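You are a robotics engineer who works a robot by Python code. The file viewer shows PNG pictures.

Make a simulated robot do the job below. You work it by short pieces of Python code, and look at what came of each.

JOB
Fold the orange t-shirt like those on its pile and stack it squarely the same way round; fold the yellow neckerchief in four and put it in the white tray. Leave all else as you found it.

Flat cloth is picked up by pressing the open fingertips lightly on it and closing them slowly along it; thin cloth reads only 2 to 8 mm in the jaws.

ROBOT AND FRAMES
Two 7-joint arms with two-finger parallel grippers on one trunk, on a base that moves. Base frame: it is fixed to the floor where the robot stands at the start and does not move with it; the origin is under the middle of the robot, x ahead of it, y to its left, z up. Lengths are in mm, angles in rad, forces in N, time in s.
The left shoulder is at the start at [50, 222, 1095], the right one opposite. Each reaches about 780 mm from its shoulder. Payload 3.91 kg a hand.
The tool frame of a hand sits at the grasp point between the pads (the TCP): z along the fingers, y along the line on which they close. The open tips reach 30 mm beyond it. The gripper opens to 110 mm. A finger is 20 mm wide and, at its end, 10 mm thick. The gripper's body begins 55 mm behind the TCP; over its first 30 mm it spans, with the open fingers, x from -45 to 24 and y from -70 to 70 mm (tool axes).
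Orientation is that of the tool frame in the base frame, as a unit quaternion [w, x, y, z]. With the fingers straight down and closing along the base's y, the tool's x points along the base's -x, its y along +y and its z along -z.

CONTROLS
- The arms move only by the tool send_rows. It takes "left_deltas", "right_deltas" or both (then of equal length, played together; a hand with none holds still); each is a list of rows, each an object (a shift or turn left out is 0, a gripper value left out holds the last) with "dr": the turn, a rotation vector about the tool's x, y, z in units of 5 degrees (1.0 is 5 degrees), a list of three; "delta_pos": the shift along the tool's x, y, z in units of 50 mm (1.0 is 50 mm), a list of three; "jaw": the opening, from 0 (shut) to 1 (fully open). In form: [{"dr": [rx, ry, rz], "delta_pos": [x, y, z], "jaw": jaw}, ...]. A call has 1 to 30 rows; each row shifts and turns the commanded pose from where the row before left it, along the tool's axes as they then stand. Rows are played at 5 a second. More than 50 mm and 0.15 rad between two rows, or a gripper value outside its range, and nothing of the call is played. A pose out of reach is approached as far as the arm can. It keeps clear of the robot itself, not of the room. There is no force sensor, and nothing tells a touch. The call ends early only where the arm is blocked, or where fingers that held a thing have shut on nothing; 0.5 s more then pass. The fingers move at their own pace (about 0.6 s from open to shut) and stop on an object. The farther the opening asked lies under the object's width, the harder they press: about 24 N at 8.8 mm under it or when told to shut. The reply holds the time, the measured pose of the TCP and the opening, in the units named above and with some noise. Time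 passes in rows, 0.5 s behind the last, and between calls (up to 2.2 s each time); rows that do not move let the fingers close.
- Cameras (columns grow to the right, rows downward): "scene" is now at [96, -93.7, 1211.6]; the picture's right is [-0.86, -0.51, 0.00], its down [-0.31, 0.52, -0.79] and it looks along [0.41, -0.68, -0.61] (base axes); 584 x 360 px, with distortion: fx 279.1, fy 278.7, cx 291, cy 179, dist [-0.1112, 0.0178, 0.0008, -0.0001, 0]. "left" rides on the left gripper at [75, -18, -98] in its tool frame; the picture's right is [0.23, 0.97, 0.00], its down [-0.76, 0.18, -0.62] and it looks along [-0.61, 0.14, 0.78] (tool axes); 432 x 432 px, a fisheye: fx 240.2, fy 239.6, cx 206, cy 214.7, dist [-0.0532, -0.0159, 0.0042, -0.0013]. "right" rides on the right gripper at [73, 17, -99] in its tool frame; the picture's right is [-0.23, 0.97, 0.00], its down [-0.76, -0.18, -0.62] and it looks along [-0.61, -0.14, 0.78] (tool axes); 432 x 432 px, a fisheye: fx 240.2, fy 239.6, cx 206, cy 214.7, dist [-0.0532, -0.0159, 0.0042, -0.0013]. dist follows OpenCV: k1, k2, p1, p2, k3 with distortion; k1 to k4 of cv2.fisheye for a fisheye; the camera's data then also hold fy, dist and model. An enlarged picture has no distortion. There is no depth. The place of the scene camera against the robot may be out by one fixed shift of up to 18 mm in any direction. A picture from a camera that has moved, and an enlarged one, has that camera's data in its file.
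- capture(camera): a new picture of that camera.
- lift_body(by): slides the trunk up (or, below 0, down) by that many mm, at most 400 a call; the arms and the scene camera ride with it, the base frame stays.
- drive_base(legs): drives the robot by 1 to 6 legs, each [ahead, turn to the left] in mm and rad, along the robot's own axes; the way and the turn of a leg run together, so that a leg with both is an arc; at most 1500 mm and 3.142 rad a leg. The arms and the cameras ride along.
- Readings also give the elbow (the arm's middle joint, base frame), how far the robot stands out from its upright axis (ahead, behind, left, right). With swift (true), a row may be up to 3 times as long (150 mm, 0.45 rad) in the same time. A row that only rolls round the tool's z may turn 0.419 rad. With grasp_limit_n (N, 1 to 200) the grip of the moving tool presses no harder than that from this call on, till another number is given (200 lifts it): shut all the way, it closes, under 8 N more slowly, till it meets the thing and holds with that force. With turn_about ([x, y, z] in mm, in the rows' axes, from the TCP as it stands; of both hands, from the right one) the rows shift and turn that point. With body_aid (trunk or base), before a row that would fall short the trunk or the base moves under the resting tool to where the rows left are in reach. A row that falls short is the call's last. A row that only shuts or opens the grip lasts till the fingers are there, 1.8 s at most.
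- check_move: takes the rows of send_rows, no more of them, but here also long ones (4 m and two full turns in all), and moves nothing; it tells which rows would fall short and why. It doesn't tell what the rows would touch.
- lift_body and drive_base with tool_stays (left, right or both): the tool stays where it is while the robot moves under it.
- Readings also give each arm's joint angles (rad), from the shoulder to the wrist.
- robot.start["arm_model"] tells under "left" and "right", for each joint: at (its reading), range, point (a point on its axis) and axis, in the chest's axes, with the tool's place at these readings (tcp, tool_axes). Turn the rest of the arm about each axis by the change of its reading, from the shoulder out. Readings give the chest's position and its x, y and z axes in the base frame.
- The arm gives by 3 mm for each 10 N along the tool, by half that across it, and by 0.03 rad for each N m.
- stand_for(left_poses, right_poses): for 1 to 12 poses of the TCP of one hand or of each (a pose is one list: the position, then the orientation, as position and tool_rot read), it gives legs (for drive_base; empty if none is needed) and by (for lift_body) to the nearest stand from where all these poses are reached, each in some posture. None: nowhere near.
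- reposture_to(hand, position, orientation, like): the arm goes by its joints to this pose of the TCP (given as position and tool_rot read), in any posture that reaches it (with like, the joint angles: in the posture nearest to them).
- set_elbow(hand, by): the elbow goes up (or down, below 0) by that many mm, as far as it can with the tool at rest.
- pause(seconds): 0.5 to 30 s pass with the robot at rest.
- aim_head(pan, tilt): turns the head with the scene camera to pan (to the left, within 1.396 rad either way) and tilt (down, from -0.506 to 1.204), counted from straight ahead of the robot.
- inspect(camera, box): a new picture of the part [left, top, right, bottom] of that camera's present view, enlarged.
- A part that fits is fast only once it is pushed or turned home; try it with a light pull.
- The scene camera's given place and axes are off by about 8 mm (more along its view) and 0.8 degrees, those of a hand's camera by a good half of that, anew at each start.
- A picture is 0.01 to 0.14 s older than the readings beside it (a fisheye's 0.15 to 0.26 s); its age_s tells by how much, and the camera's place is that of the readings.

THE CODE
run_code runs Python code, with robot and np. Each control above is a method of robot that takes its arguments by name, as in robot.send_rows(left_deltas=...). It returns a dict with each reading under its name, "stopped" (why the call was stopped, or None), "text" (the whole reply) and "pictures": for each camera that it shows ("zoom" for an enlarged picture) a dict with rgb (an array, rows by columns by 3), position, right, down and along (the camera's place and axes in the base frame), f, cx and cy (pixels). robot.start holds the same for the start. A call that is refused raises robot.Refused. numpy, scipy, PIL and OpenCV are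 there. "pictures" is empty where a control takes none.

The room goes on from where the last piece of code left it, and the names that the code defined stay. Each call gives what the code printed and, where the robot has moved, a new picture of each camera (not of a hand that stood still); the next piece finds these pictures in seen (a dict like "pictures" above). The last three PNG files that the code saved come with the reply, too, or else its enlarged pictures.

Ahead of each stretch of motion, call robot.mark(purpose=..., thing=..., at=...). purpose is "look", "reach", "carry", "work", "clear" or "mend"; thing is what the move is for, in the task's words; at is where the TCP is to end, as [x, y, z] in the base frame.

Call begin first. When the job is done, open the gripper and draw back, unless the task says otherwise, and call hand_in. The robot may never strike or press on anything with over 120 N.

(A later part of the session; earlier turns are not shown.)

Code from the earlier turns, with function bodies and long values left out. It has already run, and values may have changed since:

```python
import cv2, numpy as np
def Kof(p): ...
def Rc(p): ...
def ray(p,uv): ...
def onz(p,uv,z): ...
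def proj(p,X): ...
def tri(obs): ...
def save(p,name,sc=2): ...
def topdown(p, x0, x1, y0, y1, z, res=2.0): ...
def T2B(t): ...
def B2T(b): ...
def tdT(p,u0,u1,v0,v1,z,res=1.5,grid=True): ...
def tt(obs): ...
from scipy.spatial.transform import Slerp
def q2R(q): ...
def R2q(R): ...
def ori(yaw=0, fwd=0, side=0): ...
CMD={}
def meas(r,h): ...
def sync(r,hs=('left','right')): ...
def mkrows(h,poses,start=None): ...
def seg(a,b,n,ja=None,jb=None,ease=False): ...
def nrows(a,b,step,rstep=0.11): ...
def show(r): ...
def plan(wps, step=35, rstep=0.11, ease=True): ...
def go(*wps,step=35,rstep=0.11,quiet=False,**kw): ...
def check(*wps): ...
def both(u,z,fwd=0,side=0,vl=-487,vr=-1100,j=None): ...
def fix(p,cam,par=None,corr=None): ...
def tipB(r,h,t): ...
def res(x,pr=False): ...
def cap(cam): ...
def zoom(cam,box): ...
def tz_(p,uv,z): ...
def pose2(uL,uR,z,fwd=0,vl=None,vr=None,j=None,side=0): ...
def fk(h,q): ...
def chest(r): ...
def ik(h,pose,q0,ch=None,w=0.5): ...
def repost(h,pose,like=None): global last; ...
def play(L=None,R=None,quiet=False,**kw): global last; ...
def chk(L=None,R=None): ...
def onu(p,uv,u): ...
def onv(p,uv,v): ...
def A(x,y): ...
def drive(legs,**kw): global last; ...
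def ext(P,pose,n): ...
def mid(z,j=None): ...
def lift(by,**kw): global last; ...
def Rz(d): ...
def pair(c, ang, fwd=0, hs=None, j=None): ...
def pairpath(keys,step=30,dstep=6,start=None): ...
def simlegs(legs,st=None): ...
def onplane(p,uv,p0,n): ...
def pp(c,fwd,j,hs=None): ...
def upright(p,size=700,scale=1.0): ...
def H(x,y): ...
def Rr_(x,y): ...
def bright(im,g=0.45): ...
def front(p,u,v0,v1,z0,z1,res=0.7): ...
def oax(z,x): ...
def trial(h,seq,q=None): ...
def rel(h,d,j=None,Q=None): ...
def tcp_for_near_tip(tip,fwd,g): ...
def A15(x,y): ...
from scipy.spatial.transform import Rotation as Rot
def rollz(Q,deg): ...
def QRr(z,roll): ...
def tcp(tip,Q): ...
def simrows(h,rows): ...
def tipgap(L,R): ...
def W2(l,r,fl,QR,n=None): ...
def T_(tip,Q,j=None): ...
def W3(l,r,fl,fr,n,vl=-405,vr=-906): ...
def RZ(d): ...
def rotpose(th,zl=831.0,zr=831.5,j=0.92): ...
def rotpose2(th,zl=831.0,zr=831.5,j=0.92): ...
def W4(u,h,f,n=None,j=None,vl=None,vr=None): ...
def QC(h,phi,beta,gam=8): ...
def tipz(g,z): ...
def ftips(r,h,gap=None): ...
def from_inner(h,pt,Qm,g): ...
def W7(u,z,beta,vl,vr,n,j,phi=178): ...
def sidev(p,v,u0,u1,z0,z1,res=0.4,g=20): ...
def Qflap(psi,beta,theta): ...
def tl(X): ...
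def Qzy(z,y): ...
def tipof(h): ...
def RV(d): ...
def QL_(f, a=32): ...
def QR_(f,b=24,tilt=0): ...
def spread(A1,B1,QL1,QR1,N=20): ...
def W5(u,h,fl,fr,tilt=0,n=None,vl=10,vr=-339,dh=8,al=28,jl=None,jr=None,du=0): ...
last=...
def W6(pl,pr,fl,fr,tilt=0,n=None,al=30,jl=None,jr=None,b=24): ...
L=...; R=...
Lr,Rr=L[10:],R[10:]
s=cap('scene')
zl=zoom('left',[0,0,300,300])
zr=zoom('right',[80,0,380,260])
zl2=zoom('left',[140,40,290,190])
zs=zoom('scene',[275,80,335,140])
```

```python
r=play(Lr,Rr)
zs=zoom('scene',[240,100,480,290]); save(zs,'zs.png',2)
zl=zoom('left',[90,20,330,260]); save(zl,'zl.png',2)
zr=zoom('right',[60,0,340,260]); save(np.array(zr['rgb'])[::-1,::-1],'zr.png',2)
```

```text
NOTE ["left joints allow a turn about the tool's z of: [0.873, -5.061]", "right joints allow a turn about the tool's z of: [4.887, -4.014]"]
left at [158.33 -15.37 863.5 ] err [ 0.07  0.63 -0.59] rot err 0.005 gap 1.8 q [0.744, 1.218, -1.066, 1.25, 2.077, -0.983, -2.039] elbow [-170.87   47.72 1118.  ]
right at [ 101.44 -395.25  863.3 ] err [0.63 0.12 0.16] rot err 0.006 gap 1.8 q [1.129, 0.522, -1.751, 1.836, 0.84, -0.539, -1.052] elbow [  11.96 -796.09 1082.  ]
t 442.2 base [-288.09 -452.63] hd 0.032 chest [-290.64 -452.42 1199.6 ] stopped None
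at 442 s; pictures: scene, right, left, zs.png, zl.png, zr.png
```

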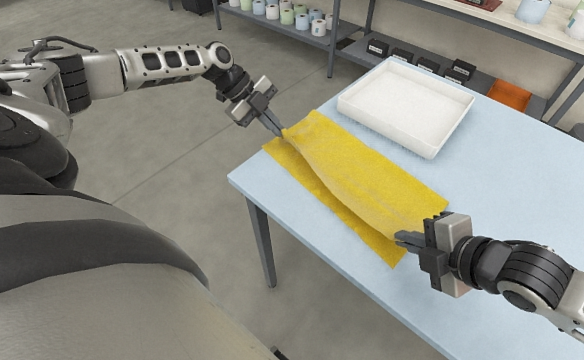

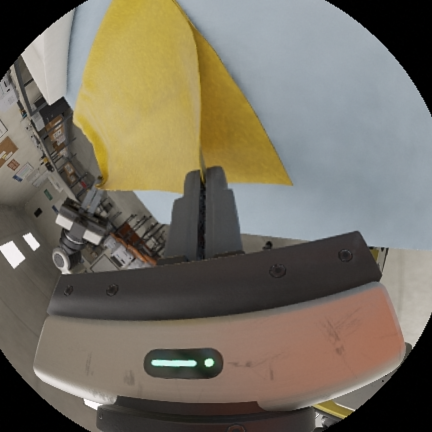

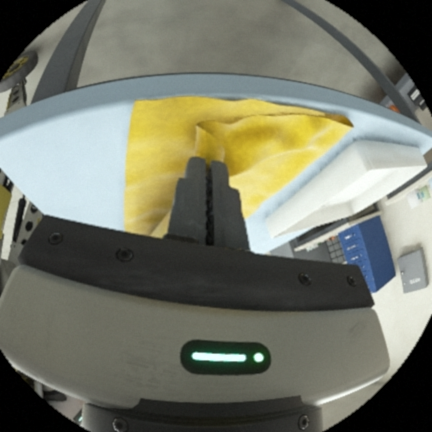

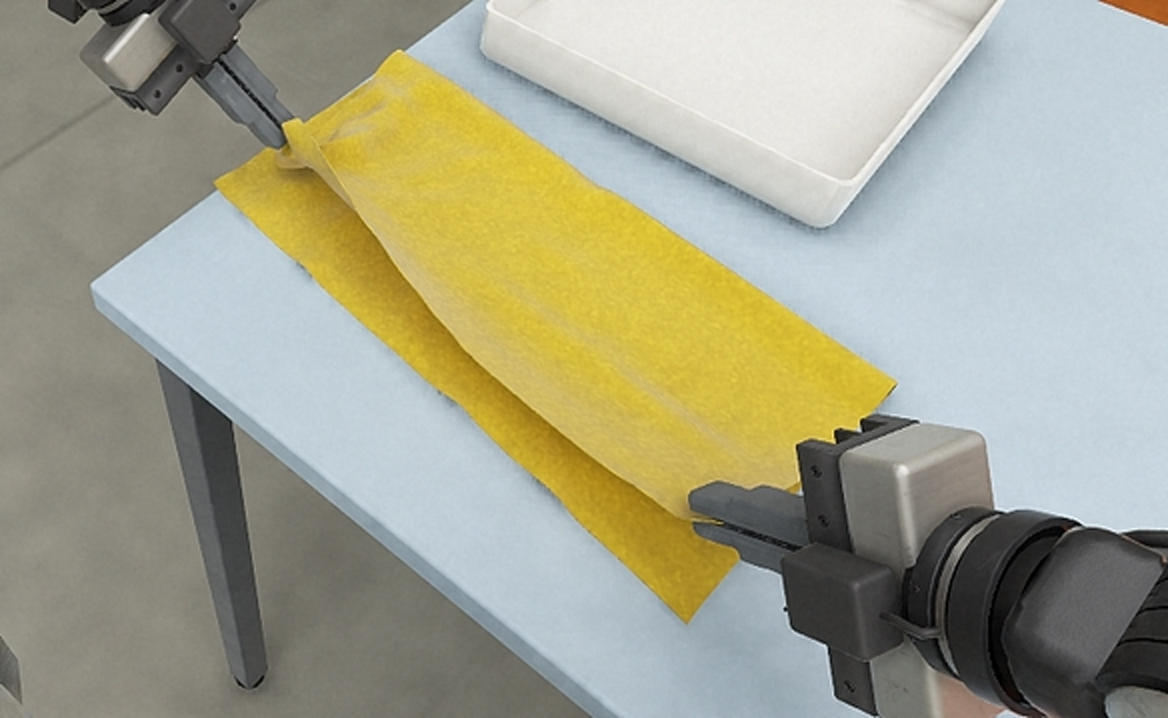

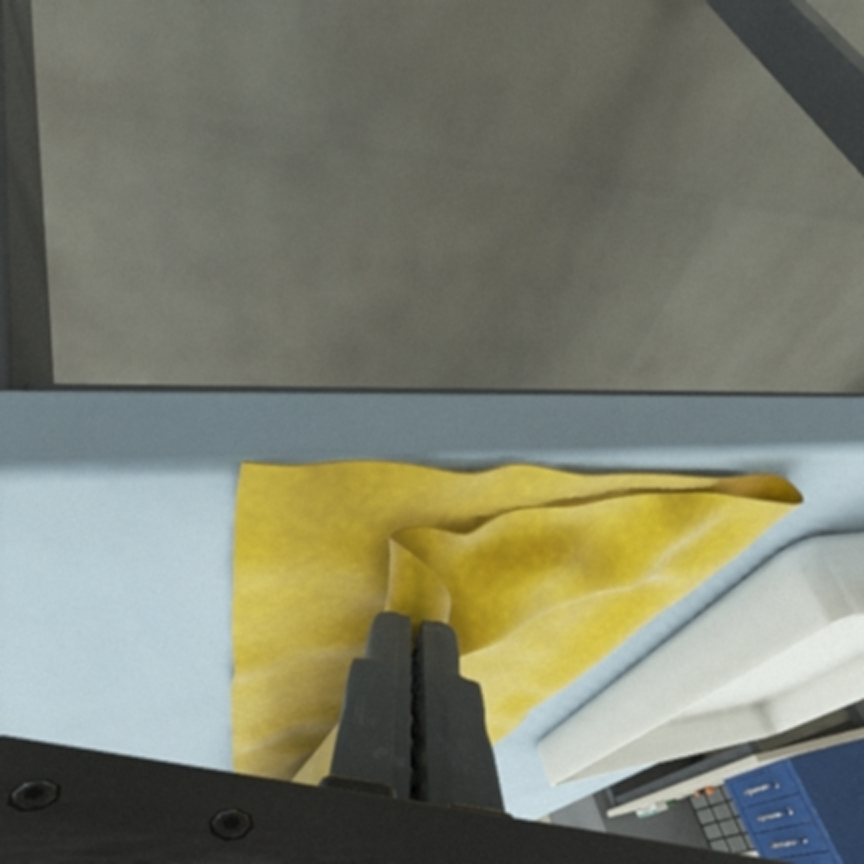

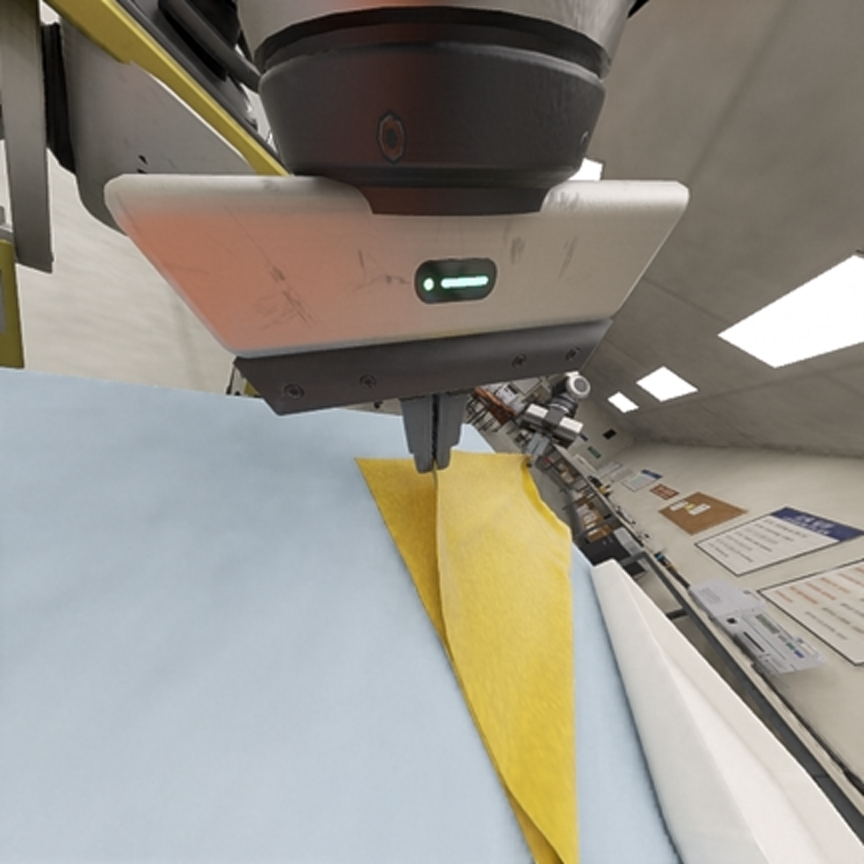

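```python
zs2=zoom('scene',[262,108,332,160]); save(zs2,'zs.png',2)
zl2=zoom('left',[165,95,265,195]); save(zl2,'zl.png',2)
zr2=zoom('right',[70,150,150,230]); save(np.array(zr2['rgb'])[::-1,::-1],'zr.png',2)
print('foldL',tz_(zl,(803/2,500/2),804).round(0),'D',tz_(zl,(241/2,463/2),800).round(0))
print('C',tz_(zr,(431-356/2,431-459/2),800.5).round(0))
print('scene', [tz_(zs,(x/2,y/2),z).round(0) for x,y,z in ((215,183,800),(690,624,800),(897,384,805),(400,50,806))])
```

```text
foldL [[335. -20. 804.]] D [[130.  -0. 800.]]
C [[  74. -397.  800.]]
scene [array([[130.,  -2., 800.]]), array([[  69., -405.,  800.]]), array([[ 275., -425.,  805.]]), array([[326.,  -9., 806.]])]
at 442 s; pictures: zs.png, zl.png, zr.png
```

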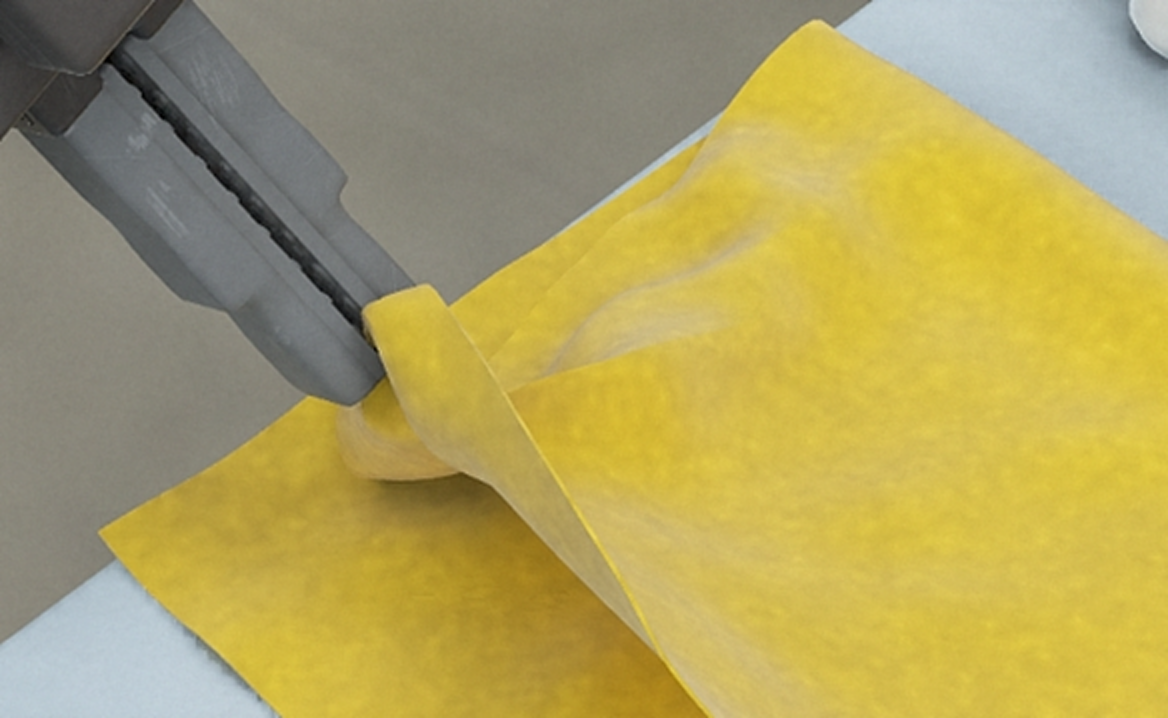

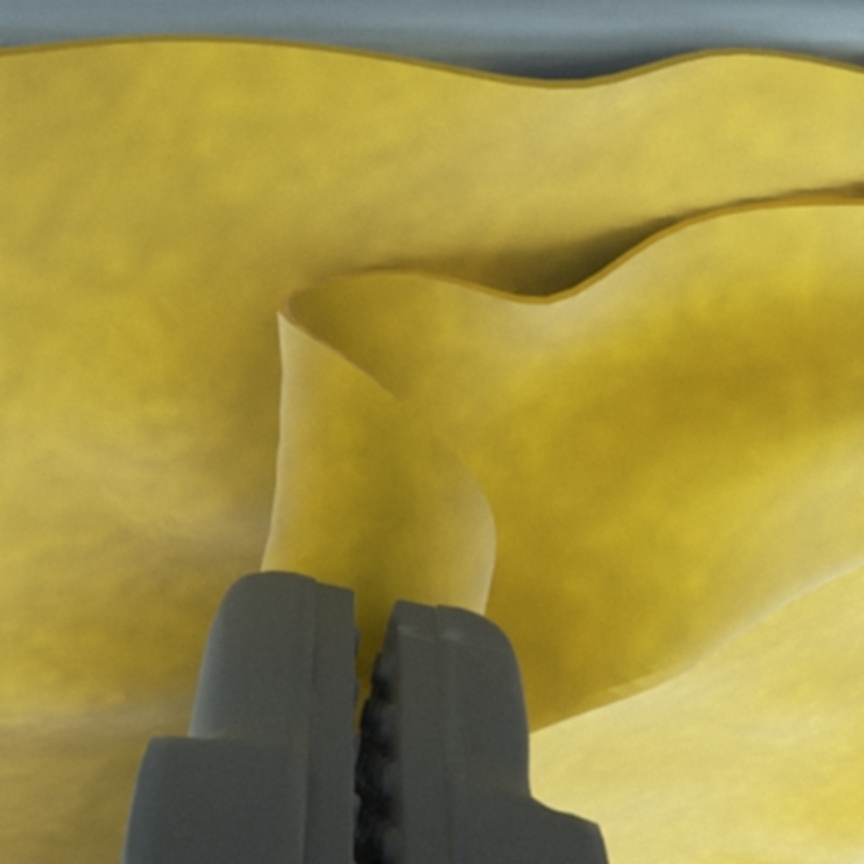

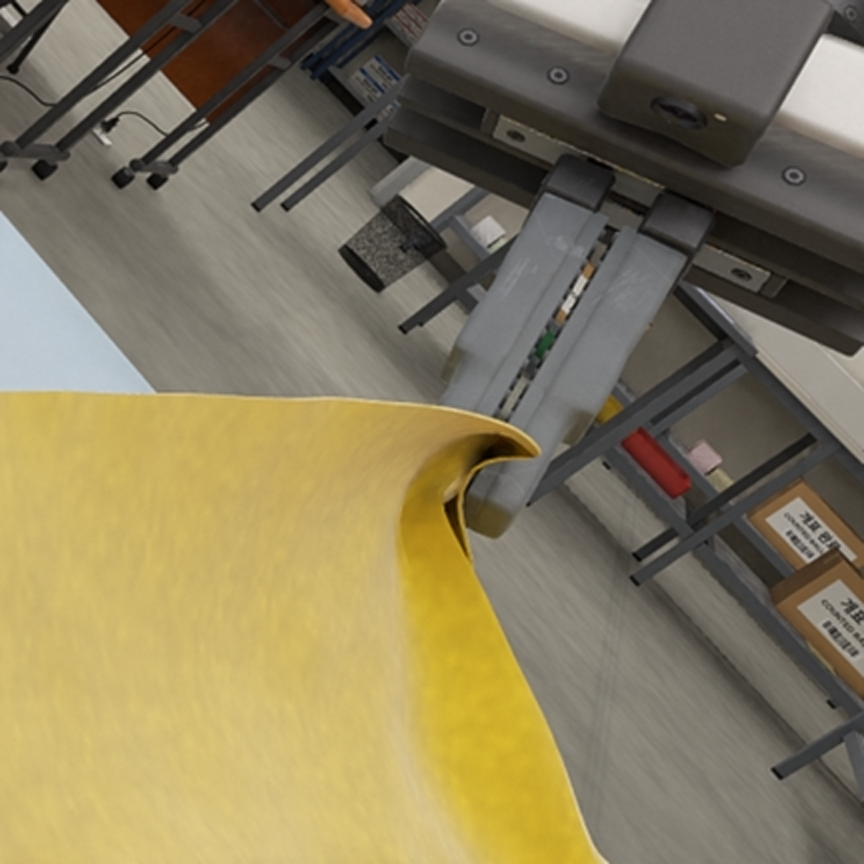

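```python
QLe=Qzy([0.36,-0.50,-0.79],[0.66,-0.47,0.6]); print(QLe.round(2), Rot.from_matrix(CMD['left'][1].T@QLe).as_rotvec())
QRe=QR_(90,24,-47)
L,R=plan([dict(left=T_([150,-26,826],Slerp([0,1],Rot.from_matrix([CMD['left'][1],QLe]))(0.55).as_matrix()),right=T_([98,-377,826],QR_(87,24,-45)),n=3),dict(left=T_([143,-24,812],QLe),right=T_([93,-377,812],QRe),n=3)])
print(tipgap(L,R)); r=chk(L,R)
for h,x in (('l',L[-1]),('r',R[-1])):
    print(h,min((x[0]+x[1]@np.array([a,b,c]))[2] for a in (-45,24) for b in (-66,66) for c in (-55,-85)), min((x[0]+x[1]@np.array([a,b,30]))[2] for a in (-10,10) for b in (-11,11)))
```

```text
[[ 0.66  0.66  0.36]
 [ 0.73 -0.47 -0.5 ]
 [-0.16  0.59 -0.79]] [-0.04  0.01  0.59]
[351. 353. 355. 355. 356. 357.]
every row is in reach
l 836.0002324561264 803.8738463352101
r 829.1531728735046 804.4980180393125
at 442 s; pictures: scene
```

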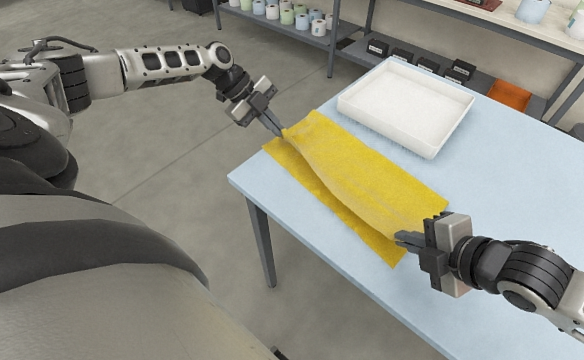

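```python
robot.mark(purpose='work',thing='yellow neckerchief',at=[float(a) for a in T2B(R[-1][0])])
r=play(L,R)
zs=zoom('scene',[240,100,480,290]); save(zs,'zs.png',2)
zl=zoom('left',[110,40,330,260]); save(zl,'zl.png',2)
zr=zoom('right',[80,40,300,260]); save(np.array(zr['rgb'])[::-1,::-1],'zr.png',2)
```

```text
NOTE ["left joints allow a turn about the tool's z of: [0.175, -5.934]", "right joints allow a turn about the tool's z of: [3.84, -3.491]"]
left at [132.21  -8.45 834.9 ] err [-0.01  0.58 -0.76] rot err 0.008 gap 1.8 q [0.552, 1.255, -0.976, 1.283, 2.15, -0.878, -2.728] elbow [-192.53   51.3  1113.  ]
right at [  85.34 -395.34  834.7 ] err [0.66 0.35 0.76] rot err 0.004 gap 1.8 q [1.011, 0.497, -1.73, 1.855, 0.557, -0.651, -0.974] elbow [  -1.28 -789.33 1053.  ]
t 444.5 base [-288.09 -452.63] hd 0.032 chest [-290.73 -452.45 1199.5 ] stopped None
at 445 s; pictures: scene, right, left, zs.png, zl.png, zr.png
```

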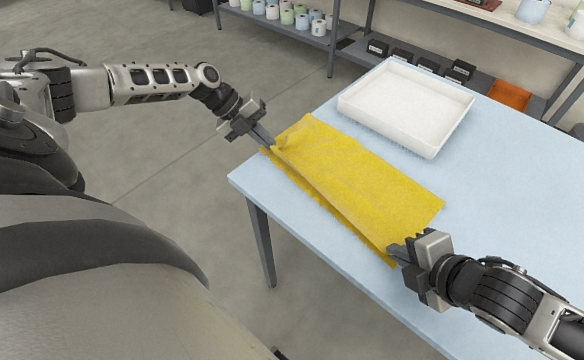

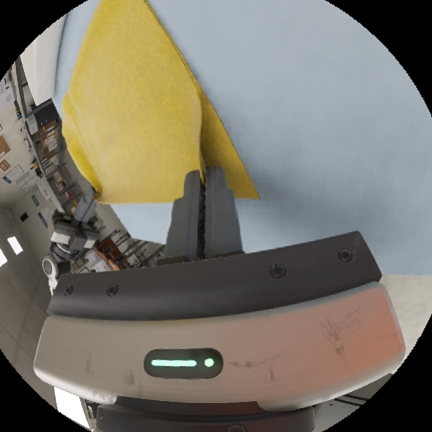

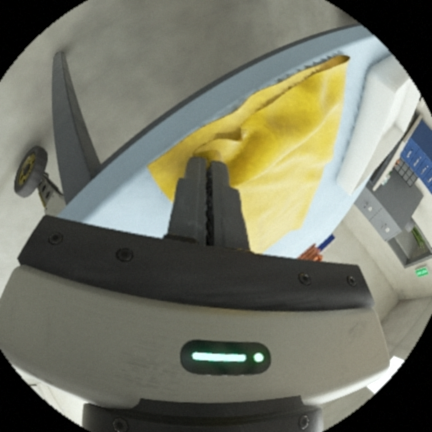

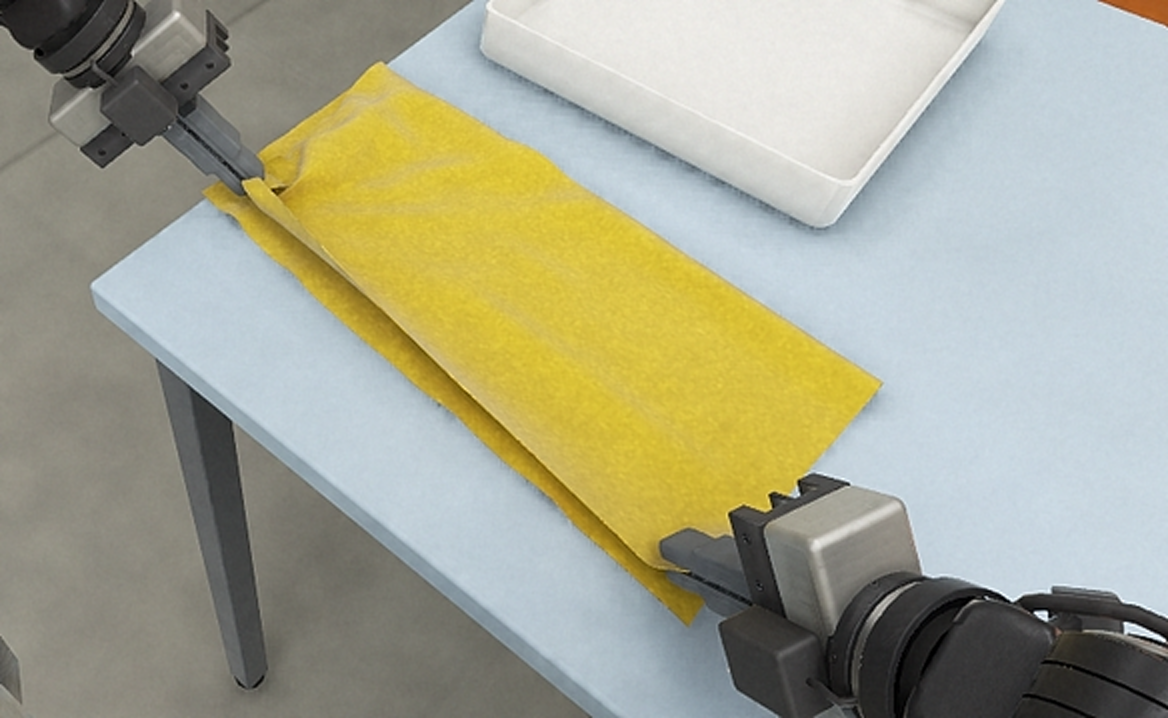

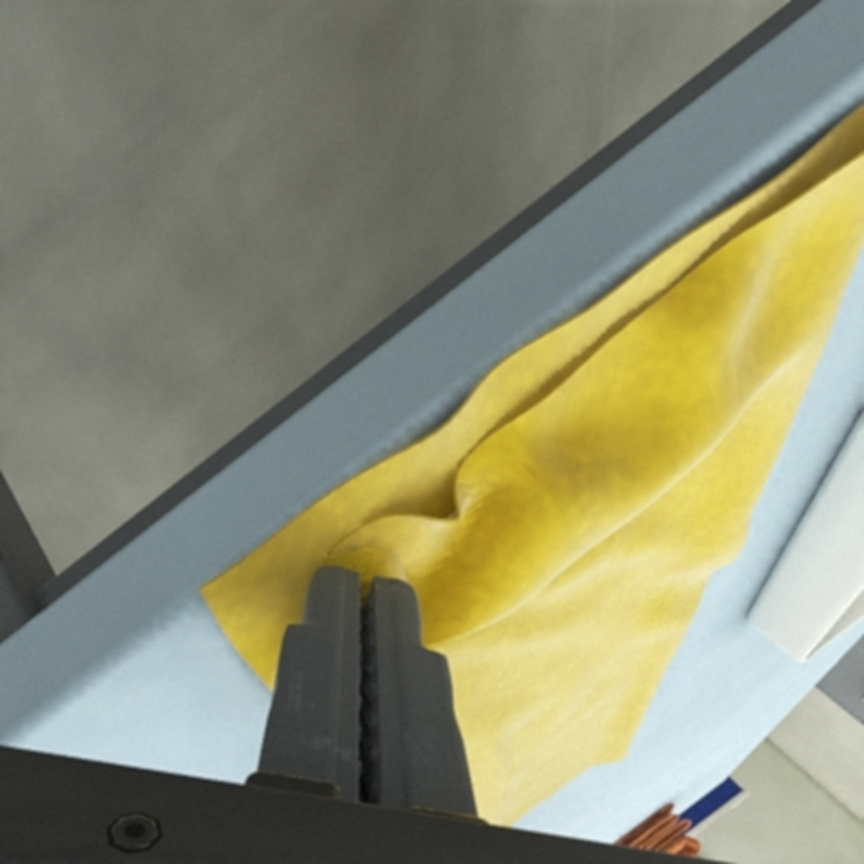

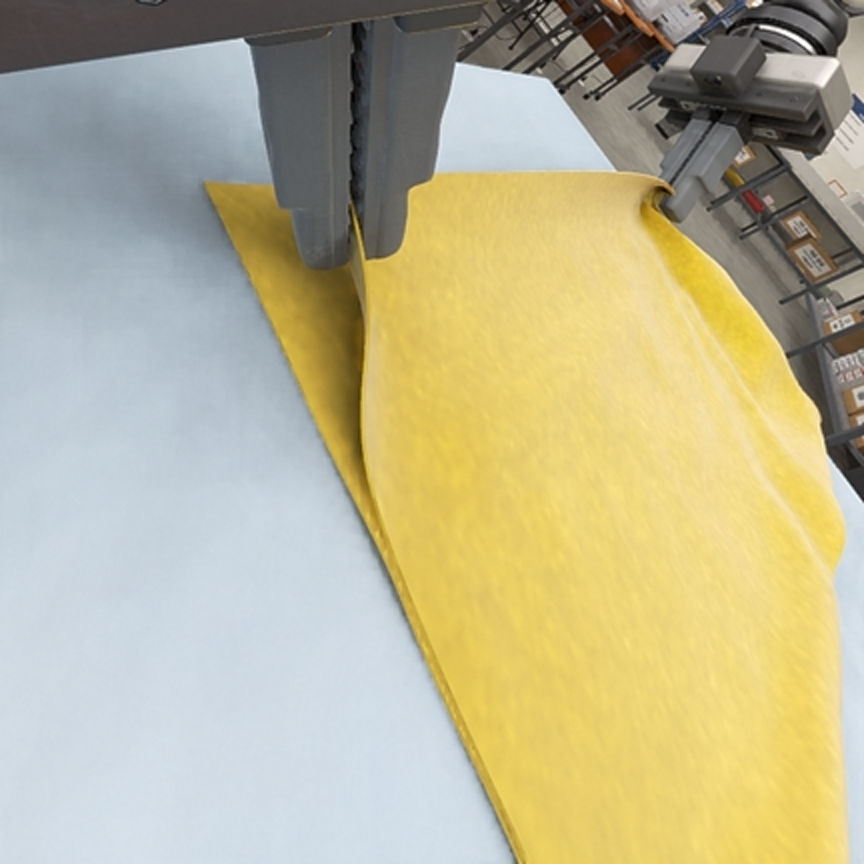

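```python
print('D',tz_(zl,(201/2,590/2),800).round(0),'C',tz_(zr,(431-204/2,431-182/2),800.5).round(0))
tL,tR=tipof('left'),tipof('right')
zL,yL=QLe[:,2],QLe[:,1]; zR,yR=QRe[:,2],QRe[:,1]
oL=np.array([-0.72,0.69,0])
w=[dict(left=T_(tL+7*yL,QLe,0.14),right=T_(tR-6*yR,QRe,0.12),n=2),
   dict(left=T_(tL+9*yL+oL*14+[0,0,3],QLe,0.18),right=T_(tR-8*yR-8*zR+np.array([-3,-8,0]),QRe,0.16),n=2),
   dict(left=T_(tL+9*yL+oL*45+[0,0,16],QLe,0.2),right=T_(tR-8*yR-22*zR+np.array([-9,-22,0]),QRe,0.2),n=2),
   dict(left=T_(tL+oL*75+[0,0,85],rollz(QLe,-18),0.3),right=T_(tR+np.array([-28,-62,85]),QRe,0.3),n=3)]
L,R=plan(w); r=chk(L,R)
if 'every row' in r['text']:
    robot.mark(purpose='clear',thing='yellow neckerchief',at=[float(a) for a in T2B(R[-1][0])])
    r=play(L,R)
    zs=zoom('scene',[240,100,480,290]); save(zs,'zs.png',2)
    save(tdT(zs,20,380,-480,60,802,0.6),'a.png',1)
    zl=zoom('left',[110,40,330,260]); save(zl,'zl.png',2)
```

```text
D [[119.   2. 800.]] C [[  71. -399.  800.]]
every row is in reach
NOTE ["left joints allow a turn about the tool's z of: [0.349, -5.411]", "right joints allow a turn about the tool's z of: [5.061, -3.316]"]
left at [ 78.3   43.46 920.1 ] err [ 0.08  0.73 -0.56] rot err 0.006 gap 32.9 q [0.468, 1.578, -0.916, 1.438, 2.384, -0.962, -2.513] elbow [-242.31   69.92 1193.  ]
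right at [  57.   -457.88  919.4 ] err [ 0.32 -0.19  0.46] rot err 0.003 gap 32.7 q [1.159, 0.777, -1.7, 2.238, 0.681, -0.764, -0.977] elbow [ -20.67 -859.72 1106.  ]
t 446.8 base [-288.09 -452.63] hd 0.032 chest [-290.51 -452.47 1199.5 ] stopped None
at 447 s; pictures: scene, right, left, zs.png, a.png, zl.png
```

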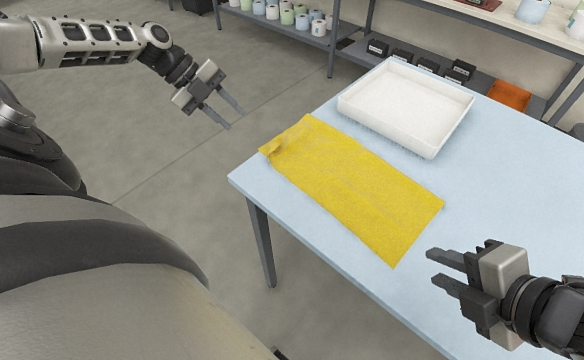

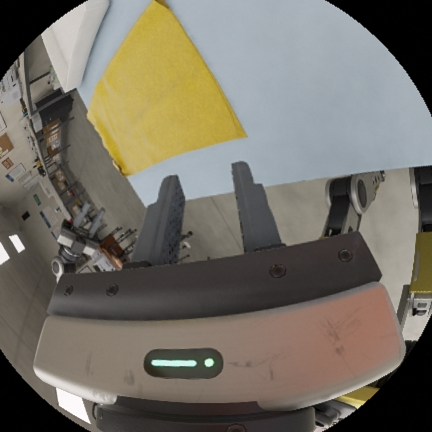

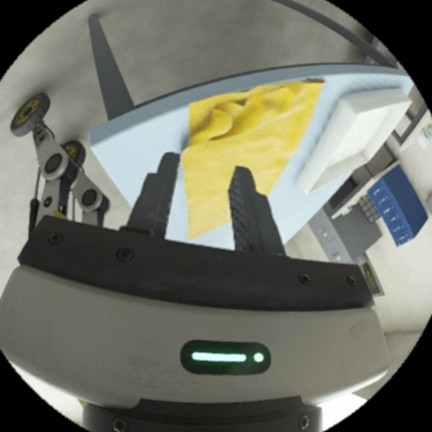

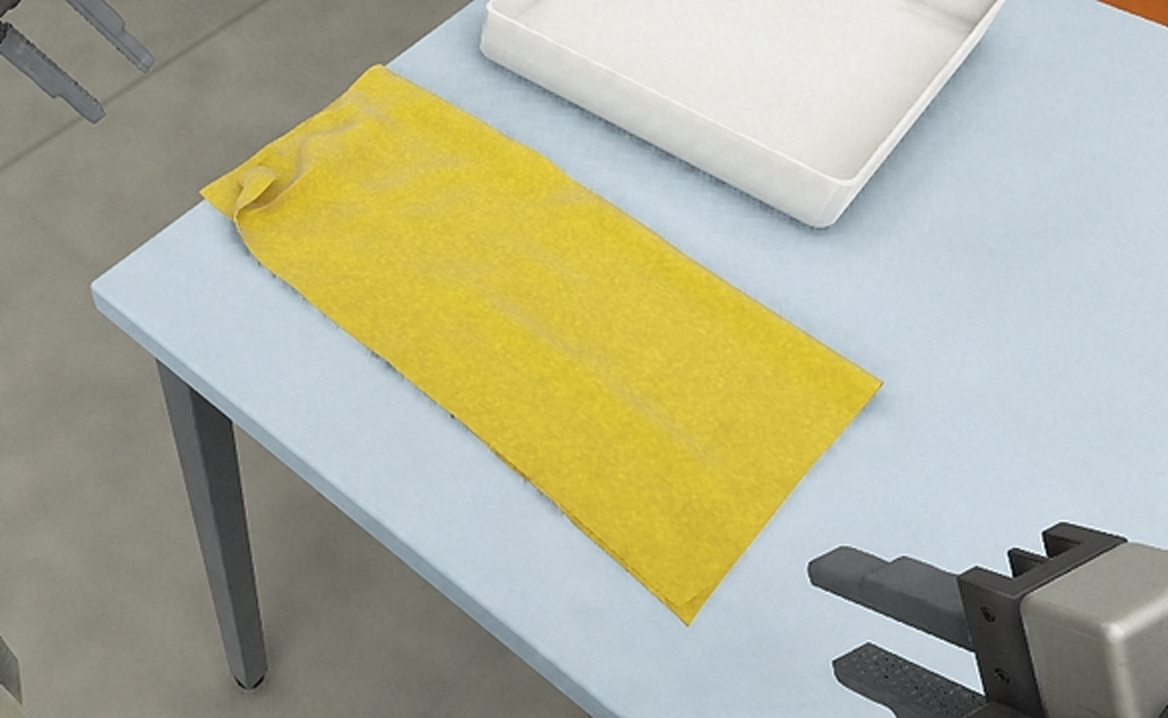

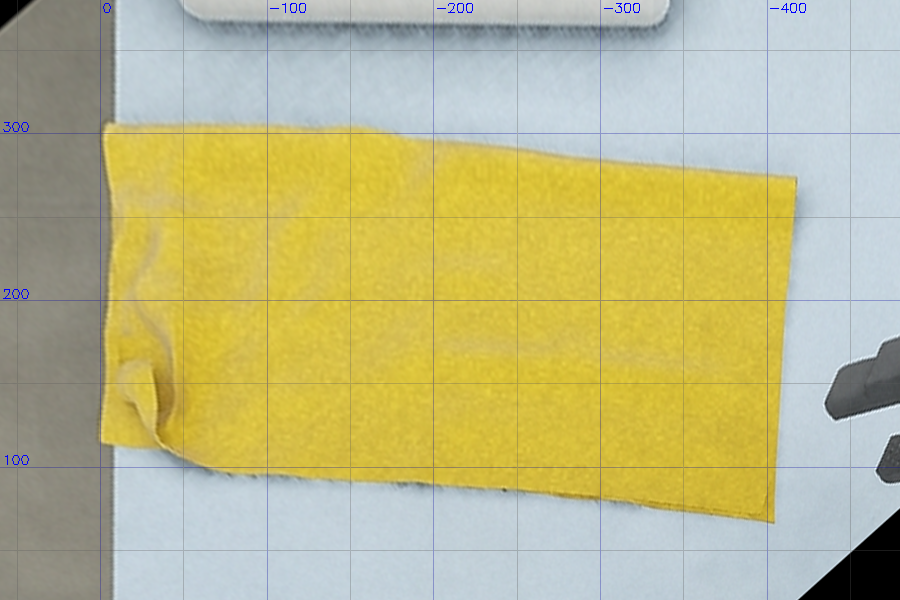

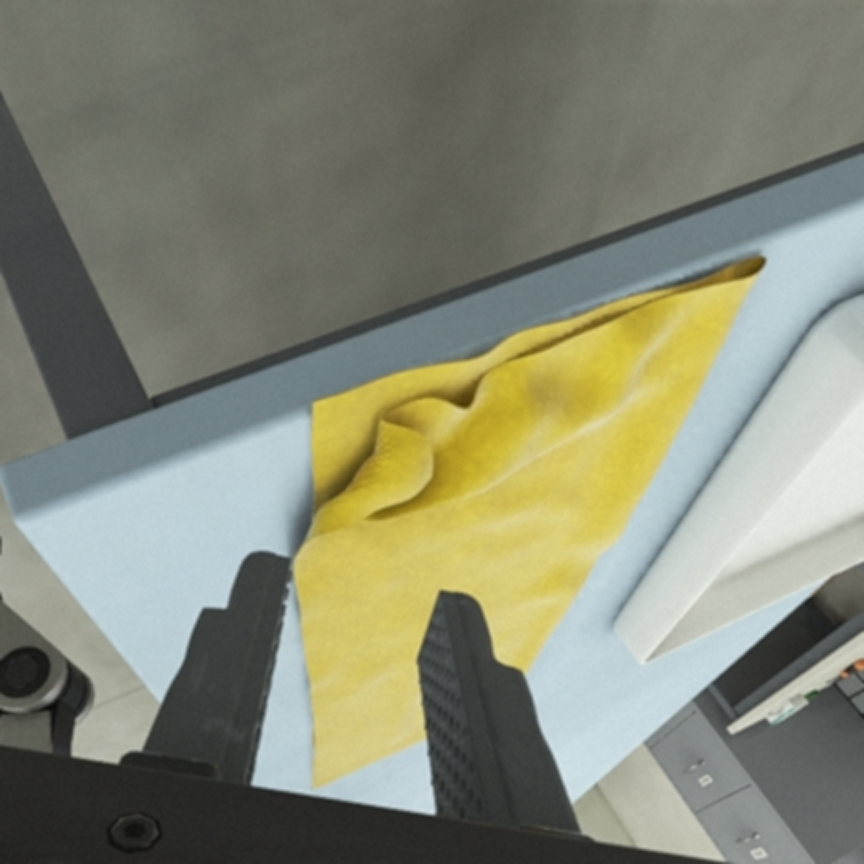

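```python
zs2=zoom('scene',[252,130,304,176]); save(zs2,'zs.png',2)
zl2=zoom('left',[180,85,260,165]); save(zl2,'zl.png',2)
zr2=zoom('right',[90,130,160,200]); save(np.array(zr2['rgb'])[::-1,::-1],'zr.png',2)
```

```text
at 447 s; pictures: zs.png, zl.png, zr.png
```

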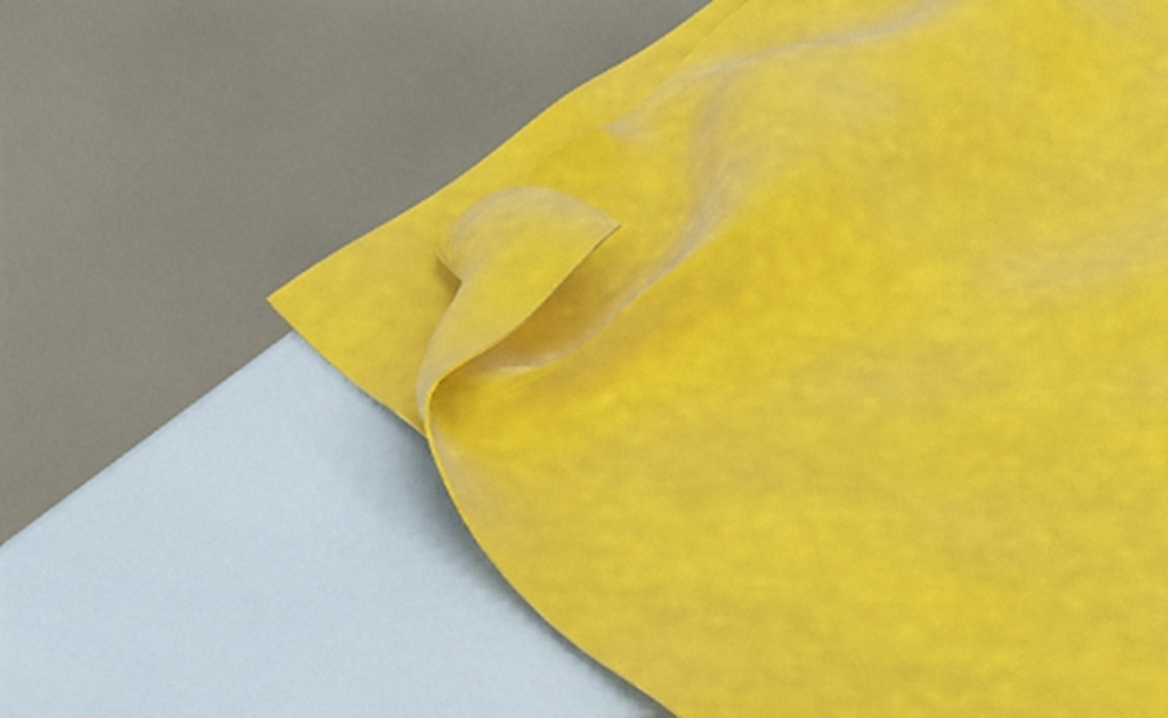

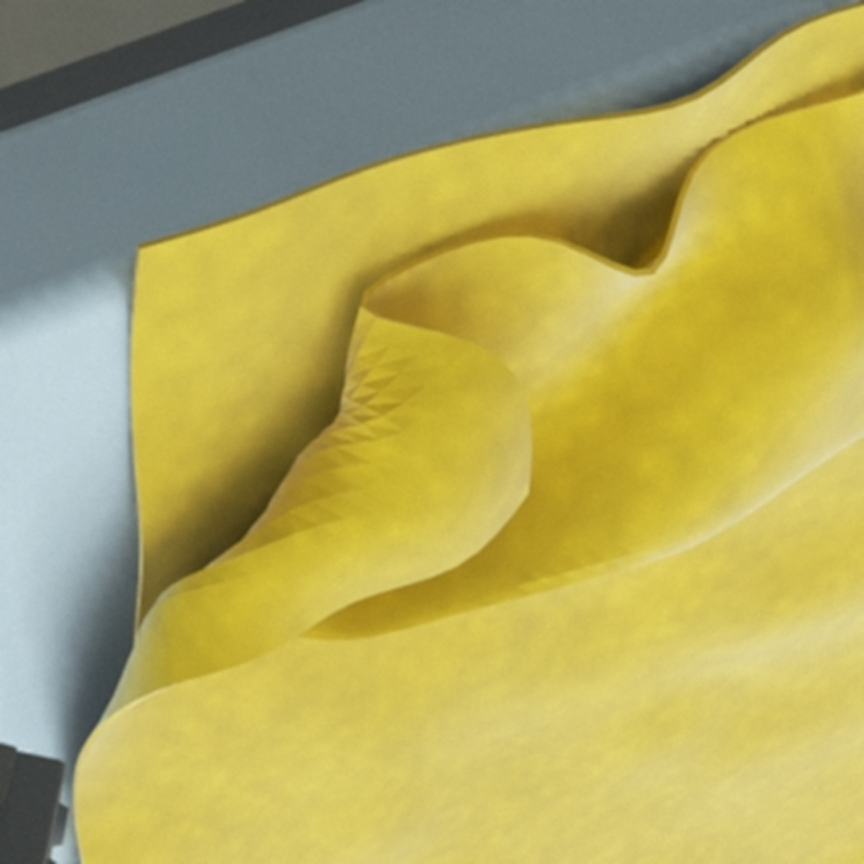

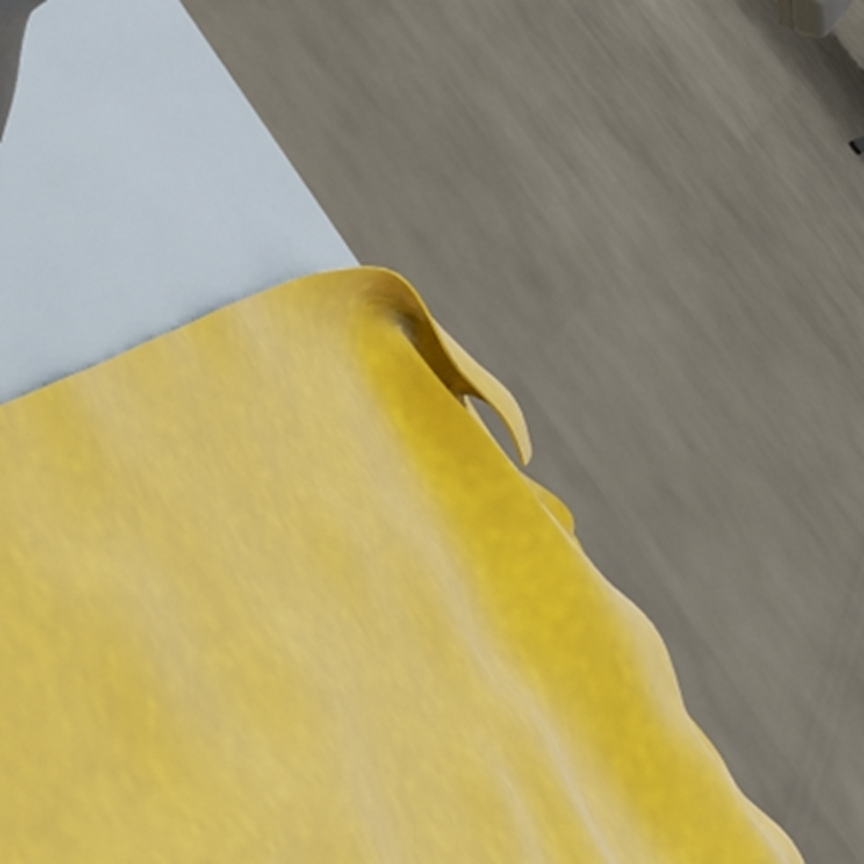

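```python
fl=lambda x,y:(431-x/2,431-y/2)
print('A',tt([(zs2,(620/2,226/2)),(zl2,(528/2,492/2)),(zr2,fl(526,465))]))
print('A lr',tt([(zl2,(528/2,492/2)),(zr2,fl(526,465))]))
print('kink',tt([(zs2,(438/2,255/2)),(zl2,(362/2,297/2))]))
print('wave',tt([(zs2,(612/2,130/2)),(zl2,(650/2,270/2))]))
print('D',tt([(zs2,(267/2,299/2)),(zl2,(139/2,246/2))]))
print('top edge crest',tt([(zs2,(430/2,400/2)),(zl2,(100/2,725/2)),(zr2,fl(400,275))]))
print(last['left_joint angles'],CMD['left'][1].round(2))
```

```text
A (array([156.52, -38.74, 812.14]), [0.5, 1.2, 1.3])
A lr (array([156.31, -37.99, 812.31]), [1.2, 1.2])
kink (array([141.01, -13.25, 800.46]), [0.1, 0.1])
wave (array([175.4 , -18.81, 806.1 ]), [0.7, 0.7])
D (array([116.72,   1.35, 798.88]), [0.1, 0.1])
top edge crest (array([105.24, -47.34, 815.92]), [2.2, 5.5, 3.6])
[0.468, 1.578, -0.916, 1.438, 2.384, -0.962, -2.513] [[ 0.43  0.83  0.36]
 [ 0.84 -0.22 -0.5 ]
 [-0.33  0.52 -0.79]]
at 447 s; pictures: none, as the robot has not moved
```

```python
xs=np.array([0.6,0.8,0]); Qs=oax([0.30,-0.225,-0.927],xs); print(Qs.round(2))
def FS(c,j=0.3,g=33): # c: lowest outer edge of the -y finger
    return T_(np.array(c,float)+Qs[:,1]*(g/2+8.5),Qs,j)
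w=[dict(left=FS([140,-22,845]),n=4),dict(left=FS([156,-39,820]),n=2),dict(left=FS([152,-35,806.5]),n=2),dict(left=FS([128,-12,805]),n=4),dict(left=FS([102,14,804.5]),n=4),dict(left=FS([90,32,850]),n=2)]
L,R=plan(w); r=chk(L,None)
if 'every row' in r['text']:
    robot.mark(purpose='mend',thing='yellow neckerchief',at=[float(a) for a in T2B(L[-3][0])])
    r=play(L,None)
    zs2=zoom('scene',[245,105,335,180]); save(zs2,'zs.png',2)
    zl2=zoom('left',[150,60,330,240]); save(zl2,'zl.png',2)
```

```text
[[ 0.6   0.74  0.3 ]
 [ 0.8  -0.56 -0.23]
 [-0.    0.38 -0.93]]
every row is in reach
NOTE ["left joints allow a turn about the tool's z of: [0.698, -5.236]"]
left at [ 99.63  25.75 886.6 ] err [ 0.09  0.9  -0.59] rot err 0.004 gap 32.9 q [0.574, 1.48, -0.951, 1.595, 1.745, -0.888, -2.278] elbow [-226.39   67.38 1169.  ]
right at [  56.95 -457.47  919.  ] err [0.28 0.22 0.06] rot err 0.005 gap 32.7 q [1.159, 0.777, -1.7, 2.236, 0.682, -0.763, -0.977] elbow [ -19.74 -859.36 1106.  ]
t 450.9 base [-288.09 -452.63] hd 0.032 chest [-290.64 -452.42 1198.9 ] stopped None
at 451 s; pictures: scene, left, zs.png, zl.png
```

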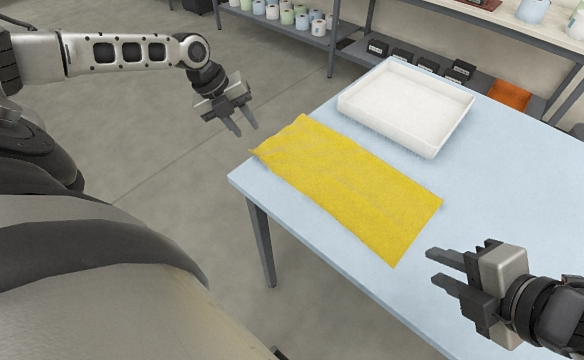

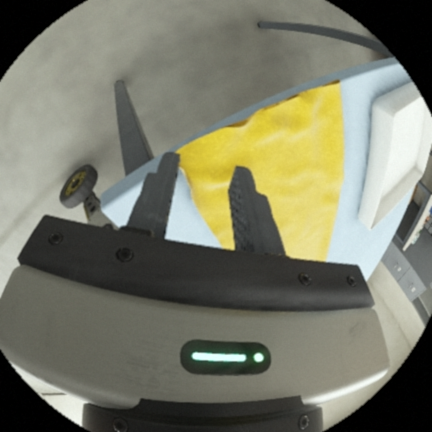

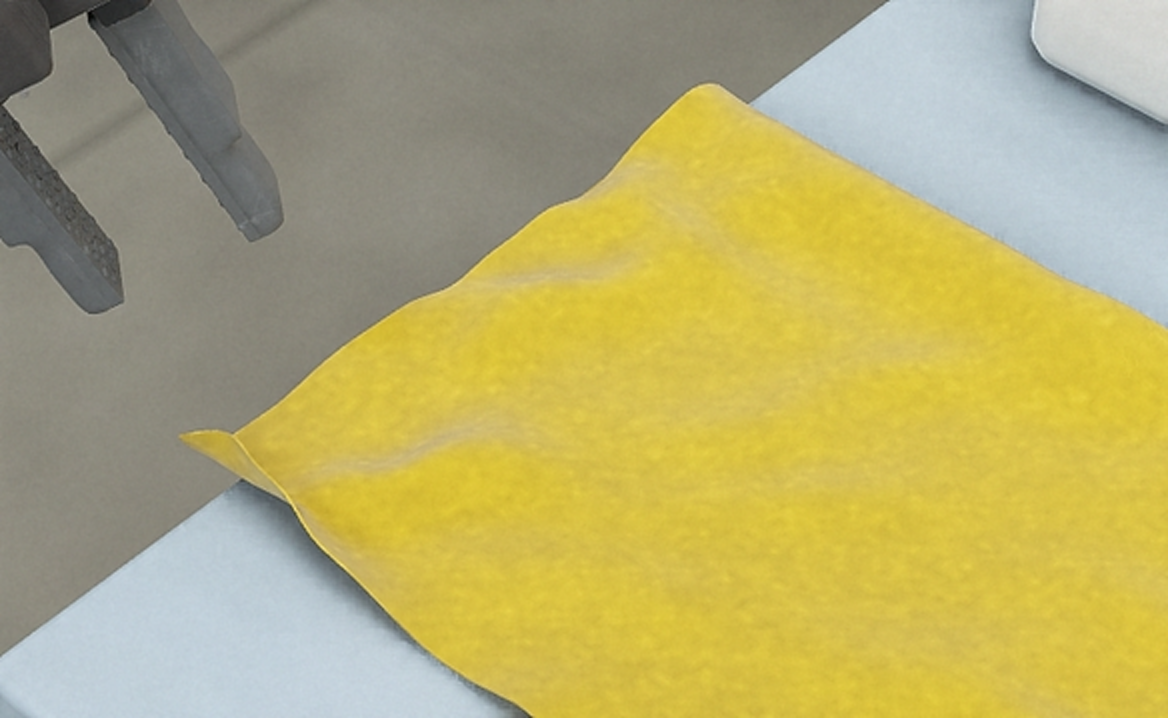

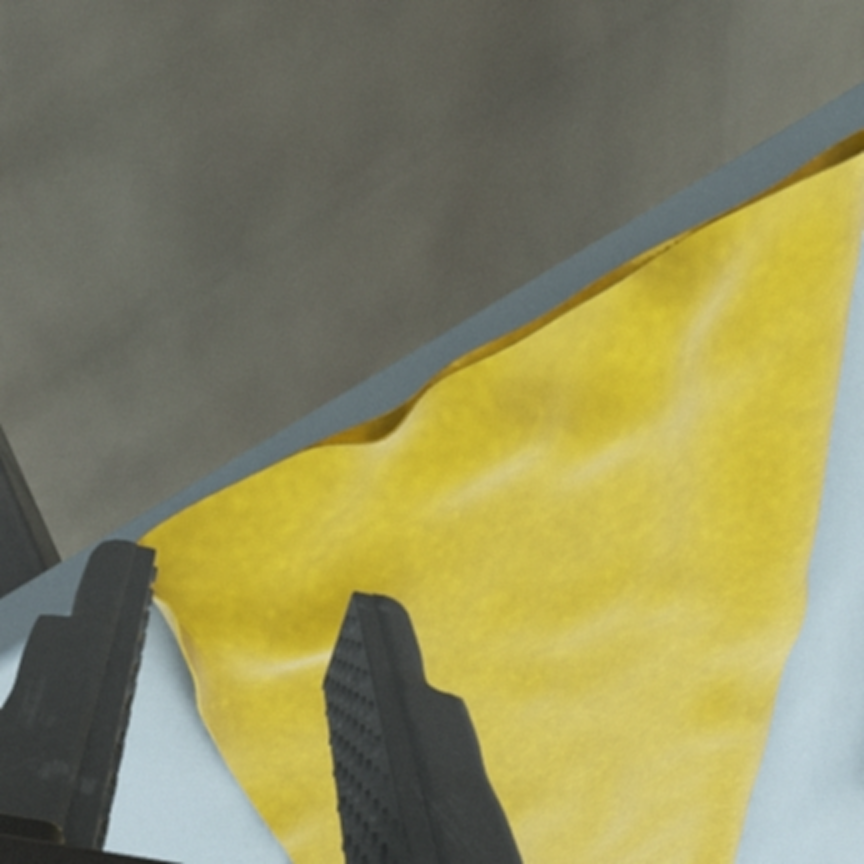

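```python
zs=zoom('scene',[230,100,470,290])
save(tdT(zs,20,380,-480,60,802,0.6),'a.png',1)
s=cap('scene'); save(s,'s.png',2)
lf=cap('left'); save(lf,'l.png',2)
print([tz_(zl2,(x/2,y/2),802).round(0) for x,y in ((140,542),(310,447),(450,368),(690,232),(863,150))])
```

```text
[array([[100.,  10., 802.]]), array([[146.,   8., 802.]]), array([[183.,   7., 802.]]), array([[247.,   5., 802.]]), array([[294.,   0., 802.]])]
at 451 s; pictures: a.png, s.png, l.png
```

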